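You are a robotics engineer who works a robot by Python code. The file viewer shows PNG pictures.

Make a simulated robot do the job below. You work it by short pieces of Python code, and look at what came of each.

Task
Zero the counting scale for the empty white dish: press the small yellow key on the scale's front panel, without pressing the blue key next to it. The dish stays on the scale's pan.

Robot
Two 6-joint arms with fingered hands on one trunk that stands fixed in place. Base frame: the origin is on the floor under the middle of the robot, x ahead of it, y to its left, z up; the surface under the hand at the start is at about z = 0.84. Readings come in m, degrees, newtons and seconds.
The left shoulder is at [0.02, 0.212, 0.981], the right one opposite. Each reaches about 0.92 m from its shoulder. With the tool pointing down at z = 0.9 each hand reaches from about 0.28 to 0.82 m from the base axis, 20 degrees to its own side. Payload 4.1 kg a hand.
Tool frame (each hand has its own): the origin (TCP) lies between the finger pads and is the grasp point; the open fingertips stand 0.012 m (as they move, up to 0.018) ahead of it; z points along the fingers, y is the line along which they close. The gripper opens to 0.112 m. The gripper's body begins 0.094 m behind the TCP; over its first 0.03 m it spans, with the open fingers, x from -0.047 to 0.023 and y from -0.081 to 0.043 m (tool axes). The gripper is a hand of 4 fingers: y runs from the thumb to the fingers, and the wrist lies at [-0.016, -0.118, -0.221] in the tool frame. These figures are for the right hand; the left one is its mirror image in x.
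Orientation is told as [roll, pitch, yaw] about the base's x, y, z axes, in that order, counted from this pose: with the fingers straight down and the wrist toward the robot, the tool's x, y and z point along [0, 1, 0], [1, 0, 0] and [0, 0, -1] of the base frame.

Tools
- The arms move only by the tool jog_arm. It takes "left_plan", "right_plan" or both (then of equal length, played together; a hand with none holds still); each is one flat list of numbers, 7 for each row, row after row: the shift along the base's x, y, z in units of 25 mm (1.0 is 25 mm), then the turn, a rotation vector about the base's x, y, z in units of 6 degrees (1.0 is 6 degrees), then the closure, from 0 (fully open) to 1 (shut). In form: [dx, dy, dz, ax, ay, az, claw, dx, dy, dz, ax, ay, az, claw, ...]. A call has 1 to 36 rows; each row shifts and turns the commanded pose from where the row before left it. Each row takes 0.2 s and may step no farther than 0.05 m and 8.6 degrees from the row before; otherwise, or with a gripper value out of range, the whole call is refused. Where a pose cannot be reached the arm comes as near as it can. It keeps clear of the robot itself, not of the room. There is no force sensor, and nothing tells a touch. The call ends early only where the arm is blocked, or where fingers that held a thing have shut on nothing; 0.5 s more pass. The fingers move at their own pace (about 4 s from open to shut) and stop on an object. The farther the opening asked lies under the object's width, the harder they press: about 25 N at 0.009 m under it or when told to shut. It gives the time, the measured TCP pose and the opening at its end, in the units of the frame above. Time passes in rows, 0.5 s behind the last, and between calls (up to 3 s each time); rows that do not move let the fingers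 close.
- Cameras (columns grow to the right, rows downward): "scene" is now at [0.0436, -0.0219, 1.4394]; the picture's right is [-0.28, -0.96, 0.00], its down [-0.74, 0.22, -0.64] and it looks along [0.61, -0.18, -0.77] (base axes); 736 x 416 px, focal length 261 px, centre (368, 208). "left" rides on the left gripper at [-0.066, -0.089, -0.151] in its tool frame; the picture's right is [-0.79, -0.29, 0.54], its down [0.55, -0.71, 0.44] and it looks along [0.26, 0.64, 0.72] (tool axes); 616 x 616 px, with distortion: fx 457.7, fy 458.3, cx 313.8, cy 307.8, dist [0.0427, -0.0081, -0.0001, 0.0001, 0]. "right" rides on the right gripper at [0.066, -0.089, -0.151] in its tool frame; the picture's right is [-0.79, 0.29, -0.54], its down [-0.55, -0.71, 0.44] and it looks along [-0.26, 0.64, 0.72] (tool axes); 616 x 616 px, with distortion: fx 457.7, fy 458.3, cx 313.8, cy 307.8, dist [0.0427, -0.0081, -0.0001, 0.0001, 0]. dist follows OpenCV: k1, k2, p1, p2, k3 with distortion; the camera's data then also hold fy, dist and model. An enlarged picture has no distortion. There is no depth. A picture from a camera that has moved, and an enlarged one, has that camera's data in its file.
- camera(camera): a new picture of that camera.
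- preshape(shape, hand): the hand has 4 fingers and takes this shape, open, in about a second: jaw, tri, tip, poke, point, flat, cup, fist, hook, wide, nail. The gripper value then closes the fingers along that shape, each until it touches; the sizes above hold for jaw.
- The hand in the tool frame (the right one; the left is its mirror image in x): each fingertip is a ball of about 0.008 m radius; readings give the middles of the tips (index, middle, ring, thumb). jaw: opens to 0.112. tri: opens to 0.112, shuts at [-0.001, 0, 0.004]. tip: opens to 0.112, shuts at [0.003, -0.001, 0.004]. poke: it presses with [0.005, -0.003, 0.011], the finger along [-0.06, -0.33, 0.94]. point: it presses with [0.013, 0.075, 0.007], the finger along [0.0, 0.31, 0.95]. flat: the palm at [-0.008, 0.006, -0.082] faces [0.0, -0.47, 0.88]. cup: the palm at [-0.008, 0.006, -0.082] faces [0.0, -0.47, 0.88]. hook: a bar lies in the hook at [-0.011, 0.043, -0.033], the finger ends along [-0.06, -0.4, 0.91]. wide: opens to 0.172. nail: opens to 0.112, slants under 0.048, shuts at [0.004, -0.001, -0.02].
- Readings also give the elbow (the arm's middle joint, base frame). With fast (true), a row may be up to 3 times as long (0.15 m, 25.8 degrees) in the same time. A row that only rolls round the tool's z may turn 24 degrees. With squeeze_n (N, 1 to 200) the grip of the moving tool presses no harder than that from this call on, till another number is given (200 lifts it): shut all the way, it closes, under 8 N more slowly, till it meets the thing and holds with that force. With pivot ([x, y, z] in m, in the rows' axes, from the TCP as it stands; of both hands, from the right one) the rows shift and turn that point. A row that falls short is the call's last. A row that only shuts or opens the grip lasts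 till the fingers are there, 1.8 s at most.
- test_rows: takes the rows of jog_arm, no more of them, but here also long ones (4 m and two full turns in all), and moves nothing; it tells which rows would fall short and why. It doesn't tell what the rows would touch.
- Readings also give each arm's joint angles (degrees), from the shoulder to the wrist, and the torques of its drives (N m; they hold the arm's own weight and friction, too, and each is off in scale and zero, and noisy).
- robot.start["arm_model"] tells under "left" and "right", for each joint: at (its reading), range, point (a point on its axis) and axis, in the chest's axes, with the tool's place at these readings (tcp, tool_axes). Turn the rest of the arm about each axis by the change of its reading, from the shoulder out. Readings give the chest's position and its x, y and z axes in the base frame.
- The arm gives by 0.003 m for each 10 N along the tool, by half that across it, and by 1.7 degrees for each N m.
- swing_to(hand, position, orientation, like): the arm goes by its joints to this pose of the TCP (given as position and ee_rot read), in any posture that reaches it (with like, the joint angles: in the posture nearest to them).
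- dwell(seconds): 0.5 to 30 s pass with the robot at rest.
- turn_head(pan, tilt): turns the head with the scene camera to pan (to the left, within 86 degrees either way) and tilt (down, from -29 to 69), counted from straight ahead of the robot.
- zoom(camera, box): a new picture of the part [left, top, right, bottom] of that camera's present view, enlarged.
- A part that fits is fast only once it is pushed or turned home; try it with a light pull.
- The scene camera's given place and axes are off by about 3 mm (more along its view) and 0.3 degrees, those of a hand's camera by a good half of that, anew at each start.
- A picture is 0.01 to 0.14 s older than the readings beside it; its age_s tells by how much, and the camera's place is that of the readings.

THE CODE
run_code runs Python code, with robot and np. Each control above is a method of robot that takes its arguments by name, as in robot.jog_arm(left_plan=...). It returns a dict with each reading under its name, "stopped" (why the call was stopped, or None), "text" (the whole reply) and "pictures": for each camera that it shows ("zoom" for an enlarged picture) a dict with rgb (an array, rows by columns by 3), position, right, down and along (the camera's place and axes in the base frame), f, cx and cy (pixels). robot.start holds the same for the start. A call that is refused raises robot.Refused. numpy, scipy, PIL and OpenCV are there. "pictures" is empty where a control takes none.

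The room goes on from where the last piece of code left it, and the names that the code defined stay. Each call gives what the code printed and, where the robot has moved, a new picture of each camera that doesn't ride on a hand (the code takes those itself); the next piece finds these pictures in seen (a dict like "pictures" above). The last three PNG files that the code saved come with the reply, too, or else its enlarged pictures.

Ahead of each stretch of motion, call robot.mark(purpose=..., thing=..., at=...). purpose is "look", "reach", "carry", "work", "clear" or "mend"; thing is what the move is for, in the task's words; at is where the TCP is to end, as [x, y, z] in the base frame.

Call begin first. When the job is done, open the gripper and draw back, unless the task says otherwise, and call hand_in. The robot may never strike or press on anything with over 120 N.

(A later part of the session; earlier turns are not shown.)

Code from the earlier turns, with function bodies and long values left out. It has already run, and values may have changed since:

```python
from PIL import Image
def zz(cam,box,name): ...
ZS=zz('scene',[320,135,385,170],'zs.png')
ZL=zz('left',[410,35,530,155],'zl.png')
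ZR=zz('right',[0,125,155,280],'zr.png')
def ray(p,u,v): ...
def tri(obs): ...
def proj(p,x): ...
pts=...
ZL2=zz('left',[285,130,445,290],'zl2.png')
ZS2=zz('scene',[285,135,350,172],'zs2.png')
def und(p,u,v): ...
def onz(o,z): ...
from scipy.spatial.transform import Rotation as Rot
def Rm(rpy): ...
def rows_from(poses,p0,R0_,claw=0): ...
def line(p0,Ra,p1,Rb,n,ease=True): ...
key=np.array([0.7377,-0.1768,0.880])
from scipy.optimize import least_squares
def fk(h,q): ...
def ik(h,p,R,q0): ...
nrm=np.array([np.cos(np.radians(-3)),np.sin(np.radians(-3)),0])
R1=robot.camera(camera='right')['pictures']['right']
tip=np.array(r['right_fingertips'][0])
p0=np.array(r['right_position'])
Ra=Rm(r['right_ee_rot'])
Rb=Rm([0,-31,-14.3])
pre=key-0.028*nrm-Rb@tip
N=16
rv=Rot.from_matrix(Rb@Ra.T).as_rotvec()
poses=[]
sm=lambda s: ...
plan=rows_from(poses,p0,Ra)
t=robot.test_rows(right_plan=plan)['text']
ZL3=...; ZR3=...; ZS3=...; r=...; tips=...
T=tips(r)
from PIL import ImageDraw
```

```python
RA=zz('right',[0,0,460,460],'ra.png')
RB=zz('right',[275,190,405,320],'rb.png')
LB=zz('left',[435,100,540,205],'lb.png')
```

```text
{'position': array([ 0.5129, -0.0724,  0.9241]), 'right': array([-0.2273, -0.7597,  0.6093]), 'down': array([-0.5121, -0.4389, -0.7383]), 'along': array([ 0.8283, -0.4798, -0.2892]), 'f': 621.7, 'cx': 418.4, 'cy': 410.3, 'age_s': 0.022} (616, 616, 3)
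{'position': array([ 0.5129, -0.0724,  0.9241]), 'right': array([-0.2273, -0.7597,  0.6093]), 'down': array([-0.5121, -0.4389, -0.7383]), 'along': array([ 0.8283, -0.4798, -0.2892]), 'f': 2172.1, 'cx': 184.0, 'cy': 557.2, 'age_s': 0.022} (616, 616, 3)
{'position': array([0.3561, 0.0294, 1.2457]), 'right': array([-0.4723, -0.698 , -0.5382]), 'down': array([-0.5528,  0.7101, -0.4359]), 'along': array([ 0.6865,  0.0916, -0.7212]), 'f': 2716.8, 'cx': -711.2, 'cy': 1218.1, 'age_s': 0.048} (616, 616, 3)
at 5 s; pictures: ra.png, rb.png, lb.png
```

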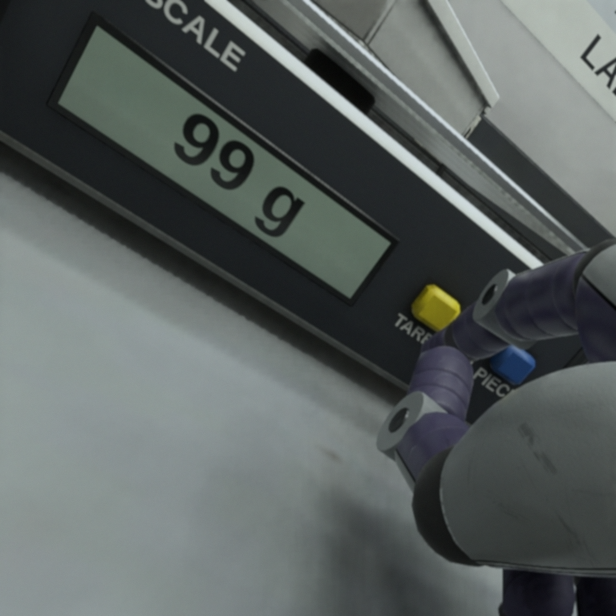

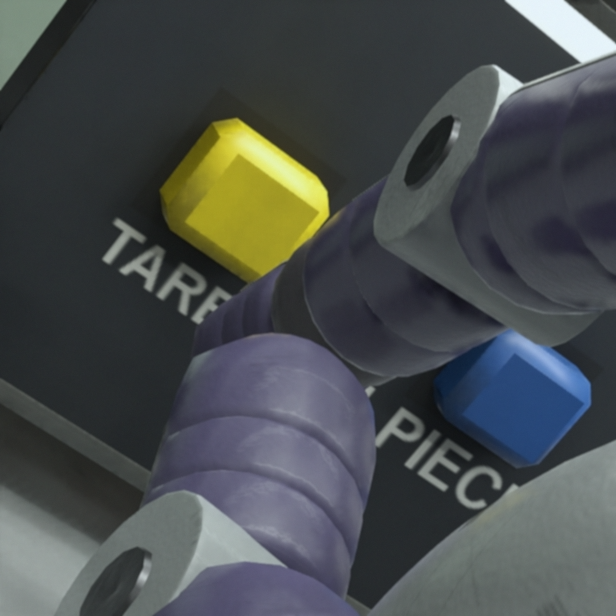

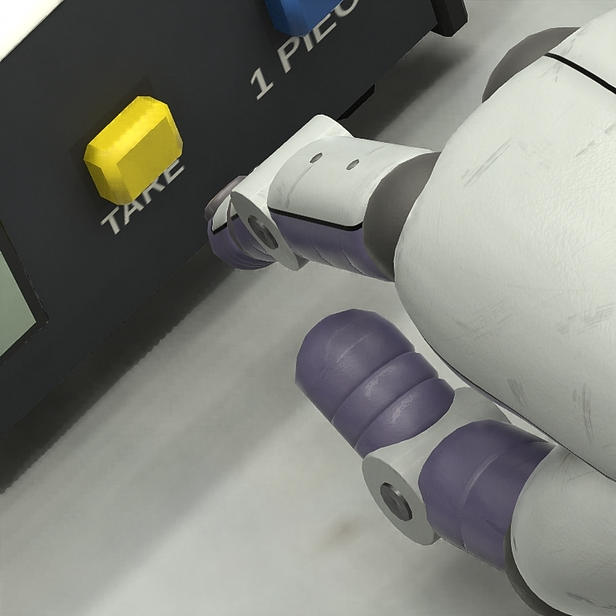

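```python
obs={k:[('S',ZS,*v[0]),('L',ZL,*v[1]),('R0',ZR,*v[2])] for k,v in pts.items()}
obs['yellow'].append(('R1',RB,252,216));obs['blue'].append(('R1',RB,524,409))
obs['dTL']=[('S',ZS2,300,226),('L',ZL2,284,310),('R1',RA,97,26)]
obs['dTR']=[('S',ZS2,674,170),('L',ZL2,567,37),('R1',ZR3,291,127)]
obs['dBR']=[('S',ZS2,681,239),('L',ZL2,598,98),('R1',ZR3,221,224)]
obs['dBL']=[('S',ZS2,314,296),('L',ZL2,323,360),('R1',RA,57,103)]
obs['Tb']=[('S',ZS,358,237),('L',ZL,233,534),('R1',RB,106,261)]
obs['pip']=[('L',LB,263,234),('R1',RB,432,151)]
obs['tpin']=[('L',LB,396,502),('R1',ZR3,305,437)]
names=list(obs);cams=['S','L','R0','R1']
X0=np.array([tri([o[1:] for o in obs[k]])[0] for k in names])
def adj(p,c):
    Rr=Rot.from_rotvec(c[3:]).as_matrix()
    q={k:p[k] for k in ('f','cx','cy')};q['position']=p['position']+c[:3]
    for k in ('right','down','along'):q[k]=Rr@p[k]
    return q
def run(sig):
    def res(x):
        C=dict(zip(cams,x[:24].reshape(4,6)));X=x[24:].reshape(-1,3);o=[]
        for k,Xk in zip(names,X):
            for c,p,u,v in obs[k]: o+=list((proj(adj(p,C[c]),Xk)-[u,v])/1.5)
        for c in cams: o+=list(C[c][:3]/sig[c][0])+list(C[c][3:]/np.radians(sig[c][1]))
        return np.array(o)
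    s=least_squares(res,np.r_[np.zeros(24),X0.ravel()],x_scale=1e-3)
    C=dict(zip(cams,s.x[:24].reshape(4,6)));X=dict(zip(names,s.x[24:].reshape(-1,3)))
    print('cost',s.cost, abs(s.fun).max())
    for c in cams: print(c,(C[c][:3]*1000).round(1),np.degrees(C[c][3:]).round(2))
    for k in names: print(k,X[k])
    c=C['R1'];Tt=[RB['position']+c[:3]+Rot.from_rotvec(c[3:]).apply(t-RB['position']) for t in T]
    print('idx',Tt[0],'rel key',Tt[0]-X['yellow'],'in LB',proj(adj(LB,C['L']),Tt[0]),'thumb',proj(adj(LB,C['L']),Tt[3]))
    return C,X,Tt
C,X,Tt=run({'S':(.003,.3),'L':(.002,.2),'R0':(.002,.2),'R1':(.002,.2)})
C,X,Tt=run({'S':(.003,.3),'L':(.003,.4),'R0':(.003,.4),'R1':(.003,.4)})
```

```text
cost 10.793684618841507 1.784563275004795
S [ 1.9  0.1 -1.2] [ 0.05 -0.04 -0.04]
L [-1.4 -0.3  2. ] [-0.1  -0.04 -0.21]
R0 [-0.7  0.4 -0.5] [0.03 0.05 0.04]
R1 [ 1.3 -0.2 -1. ] [0.01 0.04 0.18]
yellow [ 0.7323 -0.1768  0.8857]
blue [ 0.7298 -0.2196  0.8856]
panelTR [ 0.7374 -0.2434  0.9197]
panelBR [ 0.7375 -0.2436  0.8506]
T [ 0.739  -0.197   0.9148]
E [ 0.7379 -0.236   0.8689]
capbot [ 0.7396 -0.2475  0.8429]
dTL [ 0.7455 -0.038   0.8958]
dTR [ 0.7398 -0.1474  0.8957]
dBR [ 0.7401 -0.1477  0.8697]
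dBL [ 0.7458 -0.0377  0.8698]
Tb [ 0.7396 -0.1694  0.8706]
pip [ 0.6768 -0.1596  0.9082]
tpin [ 0.6457 -0.1455  0.8722]
idx [ 0.7104 -0.1753  0.8779] rel key [-0.0219  0.0016 -0.0078] in LB [238.9318 230.7923] thumb [335.5495 373.7774]
cost 8.894017995848097 1.7293513490261982
S [ 1.3  0.2 -0.8] [ 0.04 -0.04 -0.04]
L [-2.   0.3  2.4] [-0.12 -0.06 -0.22]
R0 [-0.6  0.1 -0.5] [0.04 0.07 0.06]
R1 [ 1.3 -0.5 -1.1] [-0.03  0.11  0.26]
yellow [ 0.7326 -0.177   0.8853]
blue [ 0.73   -0.2198  0.8853]
panelTR [ 0.7375 -0.2436  0.9196]
panelBR [ 0.7376 -0.2438  0.8504]
T [ 0.7392 -0.1971  0.9145]
E [ 0.738  -0.2362  0.8687]
capbot [ 0.7397 -0.2477  0.8427]
dTL [ 0.7461 -0.0379  0.8953]
dTR [ 0.7402 -0.1476  0.8953]
dBR [ 0.7404 -0.1479  0.8693]
dBL [ 0.7463 -0.0377  0.8692]
Tb [ 0.7399 -0.1696  0.8702]
pip [ 0.6769 -0.1597  0.908 ]
tpin [ 0.6456 -0.1456  0.872 ]
idx [ 0.7105 -0.1753  0.8776] rel key [-0.022   0.0016 -0.0077] in LB [239.0279 231.0695] thumb [335.7828 373.3194]
at 5 s; pictures: none, as the robot has not moved
```

```python
up=np.array([0,0,1.]);lat=np.cross(up,nrm)
way=[(0.003,0.004),(0.007,0.0075),(0.0105,0.0083),(0.013,0.0083),(0.015,0.0083),(0.017,0.0083),(0.0185,0.0083)]
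poses=[(pre+nrm*a+up*b-lat*0.0003,Rb) for a,b in way]
cur=poses[-1][0]
robot.mark(purpose="work",thing="small yellow key on the scale's front panel",at=[float(x) for x in cur])
r=robot.jog_arm(right_plan=rows_from(poses,pre,Rb));print(r['stopped'])
for k in r:
    if k.startswith('right'):print(k,r[k])
print(tips(r)[0],tips(r)[0]-T[0])
LC=zz('left',[340,60,540,260],'lc.png')
LB2=zz('left',[435,100,540,205],'lb.png')
RC=zz('right',[110,70,430,390],'rc.png')
```

```text
None
right_position [0.6658, -0.1736, 0.8482]
right_ee_rot [-0.1, -31.2, -14.4]
right_width 0.1055
right_shape point
right_fingertips [[0.013, 0.07, -0.0001], [-0.0107, -0.0233, -0.0507], [-0.0267, -0.0276, -0.0572], [0.0197, 0.034, -0.0285]]
right_joint angles [-1.9, 47.4, 0.0, 117.1, -154.4, 60.1, 152.9]
right_joint torques [-6.75, -16.75, 0.46, -5.02, -0.67, 1.34, 0.13]
right_elbow [0.3161, -0.2771, 1.1958]
right joints allow a turn about the tool's z of [40.0, -10.0]
[ 0.727  -0.1759  0.8845] [ 0.0182 -0.0002  0.0055]
{'position': array([0.356 , 0.0294, 1.2457]), 'right': array([-0.4723, -0.6979, -0.5383]), 'down': array([-0.5528,  0.7102, -0.4359]), 'along': array([ 0.6865,  0.0916, -0.7212]), 'f': 1424.0, 'cx': -80.5, 'cy': 761.9, 'age_s': 0.048} (616, 616, 3)
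{'position': array([0.356 , 0.0294, 1.2457]), 'right': array([-0.4723, -0.6979, -0.5383]), 'down': array([-0.5528,  0.7102, -0.4359]), 'along': array([ 0.6865,  0.0916, -0.7212]), 'f': 2716.8, 'cx': -711.2, 'cy': 1218.1, 'age_s': 0.048} (616, 616, 3)
{'position': array([ 0.5323, -0.0727,  0.9335]), 'right': array([-0.2298, -0.7586,  0.6096]), 'down': array([-0.5085, -0.4405, -0.7399]), 'along': array([ 0.8299, -0.4799, -0.2845]), 'f': 887.5, 'cx': 391.5, 'cy': 456.2, 'age_s': 0.022} (616, 616, 3)
at 7 s; pictures: scene, lc.png, lb.png, rc.png
```

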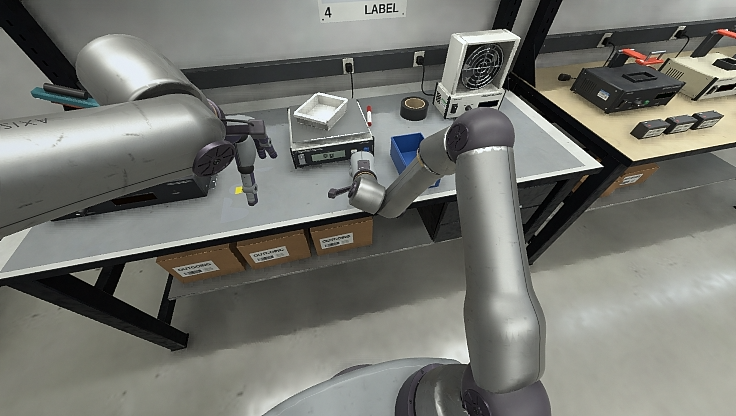

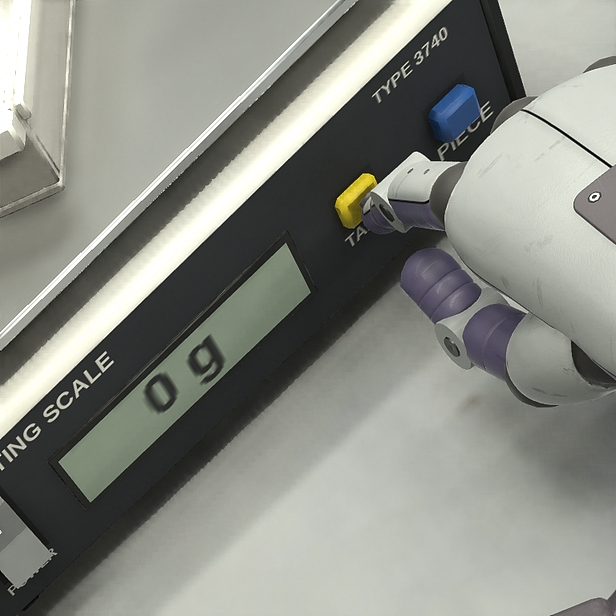

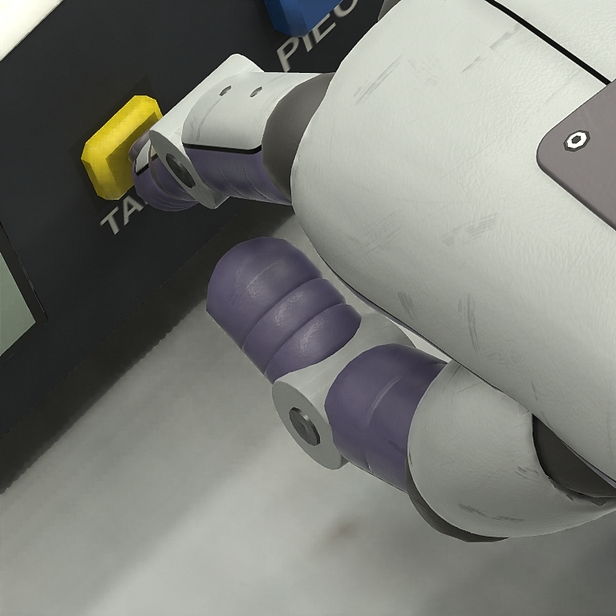

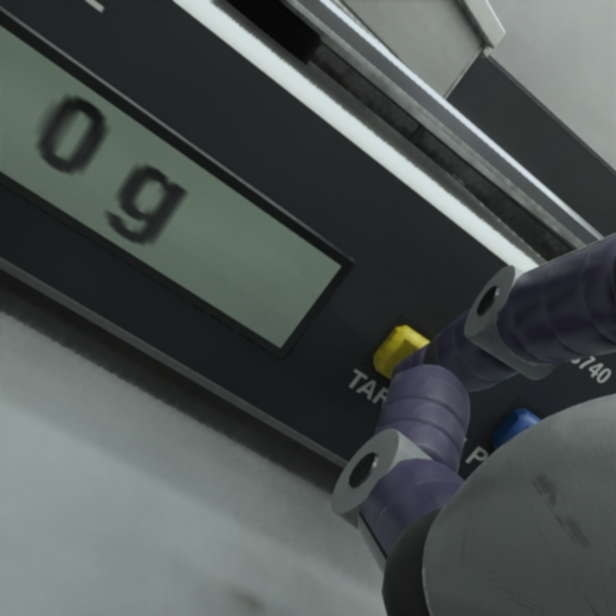

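```python
N=10;poses=[];Rc=Rm([0,-18,-14.3]);rv=Rot.from_matrix(Rc@Rb.T).as_rotvec()
for i in range(1,N+1):
    s=i/N;u=sm((s-0.2)/0.8)
    poses.append((cur-nrm*0.085*sm(s/0.9)+up*0.14*u+np.array([0,-0.03,0])*u,Rot.from_rotvec(rv*u).as_matrix()@Rb))
plan=rows_from(poses,cur,Rb)
t=robot.test_rows(right_plan=plan)['text'];print(t)
if t.startswith('every row'):
    robot.mark(purpose="clear",thing="small yellow key on the scale's front panel",at=[float(x) for x in poses[-1][0]])
    r=robot.jog_arm(right_plan=plan);print(r['stopped'],r['right_position'],r['right_width'])
    ZE=zz('scene',[280,85,390,180],'ze.png')
    LE=zz('left',[225,0,545,320],'le.png')
```

```text
every row is in reach
right fingertips at the last pose, as now bent (base frame): [[0.649, -0.203, 1.01], [0.541, -0.201, 1.029], [0.532, -0.215, 1.034], [0.608, -0.186, 1.027]]
None [0.5817, -0.198, 0.9906] 0.1055
{'position': array([ 0.0436, -0.0219,  1.4394]), 'right': array([-0.2846, -0.9586,  0.    ]), 'down': array([-0.737 ,  0.2188, -0.6395]), 'along': array([ 0.613 , -0.182 , -0.7688]), 'f': 1143.7, 'cx': 512.5, 'cy': 538.6, 'age_s': 0.049} (416, 736, 3)
{'position': array([0.3561, 0.0294, 1.2456]), 'right': array([-0.4725, -0.698 , -0.5381]), 'down': array([-0.5529,  0.7102, -0.4358]), 'along': array([ 0.6863,  0.0916, -0.7214]), 'f': 888.0, 'cx': 171.9, 'cy': 589.0, 'age_s': 0.041} (616, 616, 3)
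at 9 s; pictures: scene, ze.png, le.png
```

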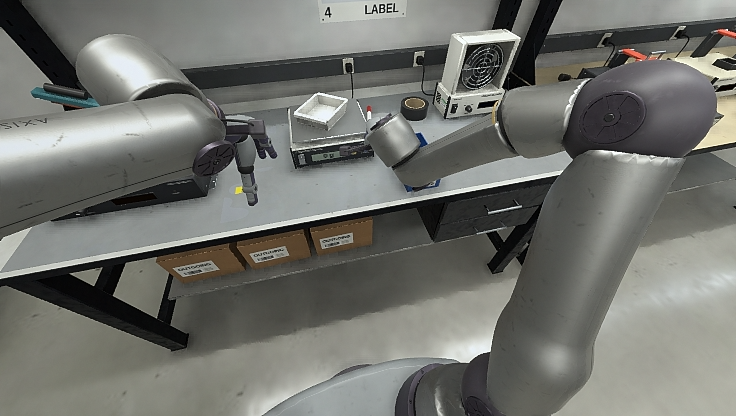

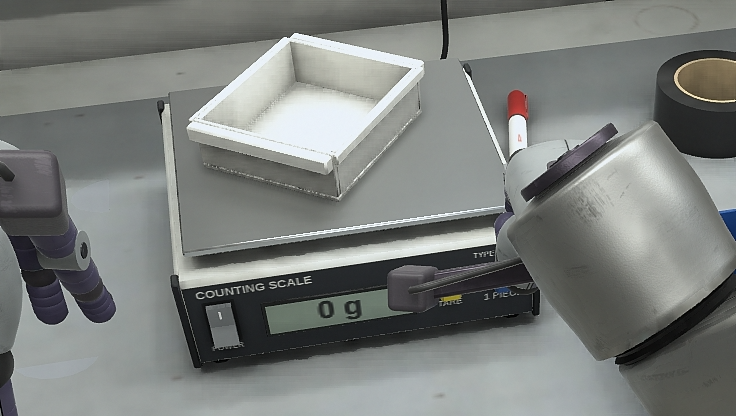

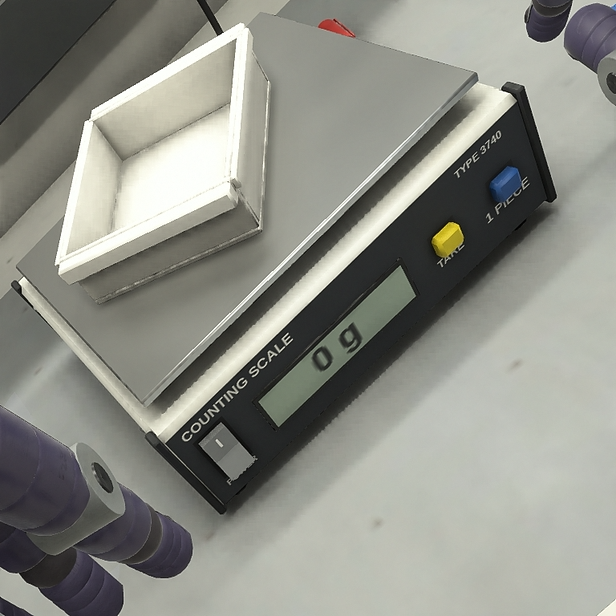

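Request:
hand_in()

```text
Handed in.
```

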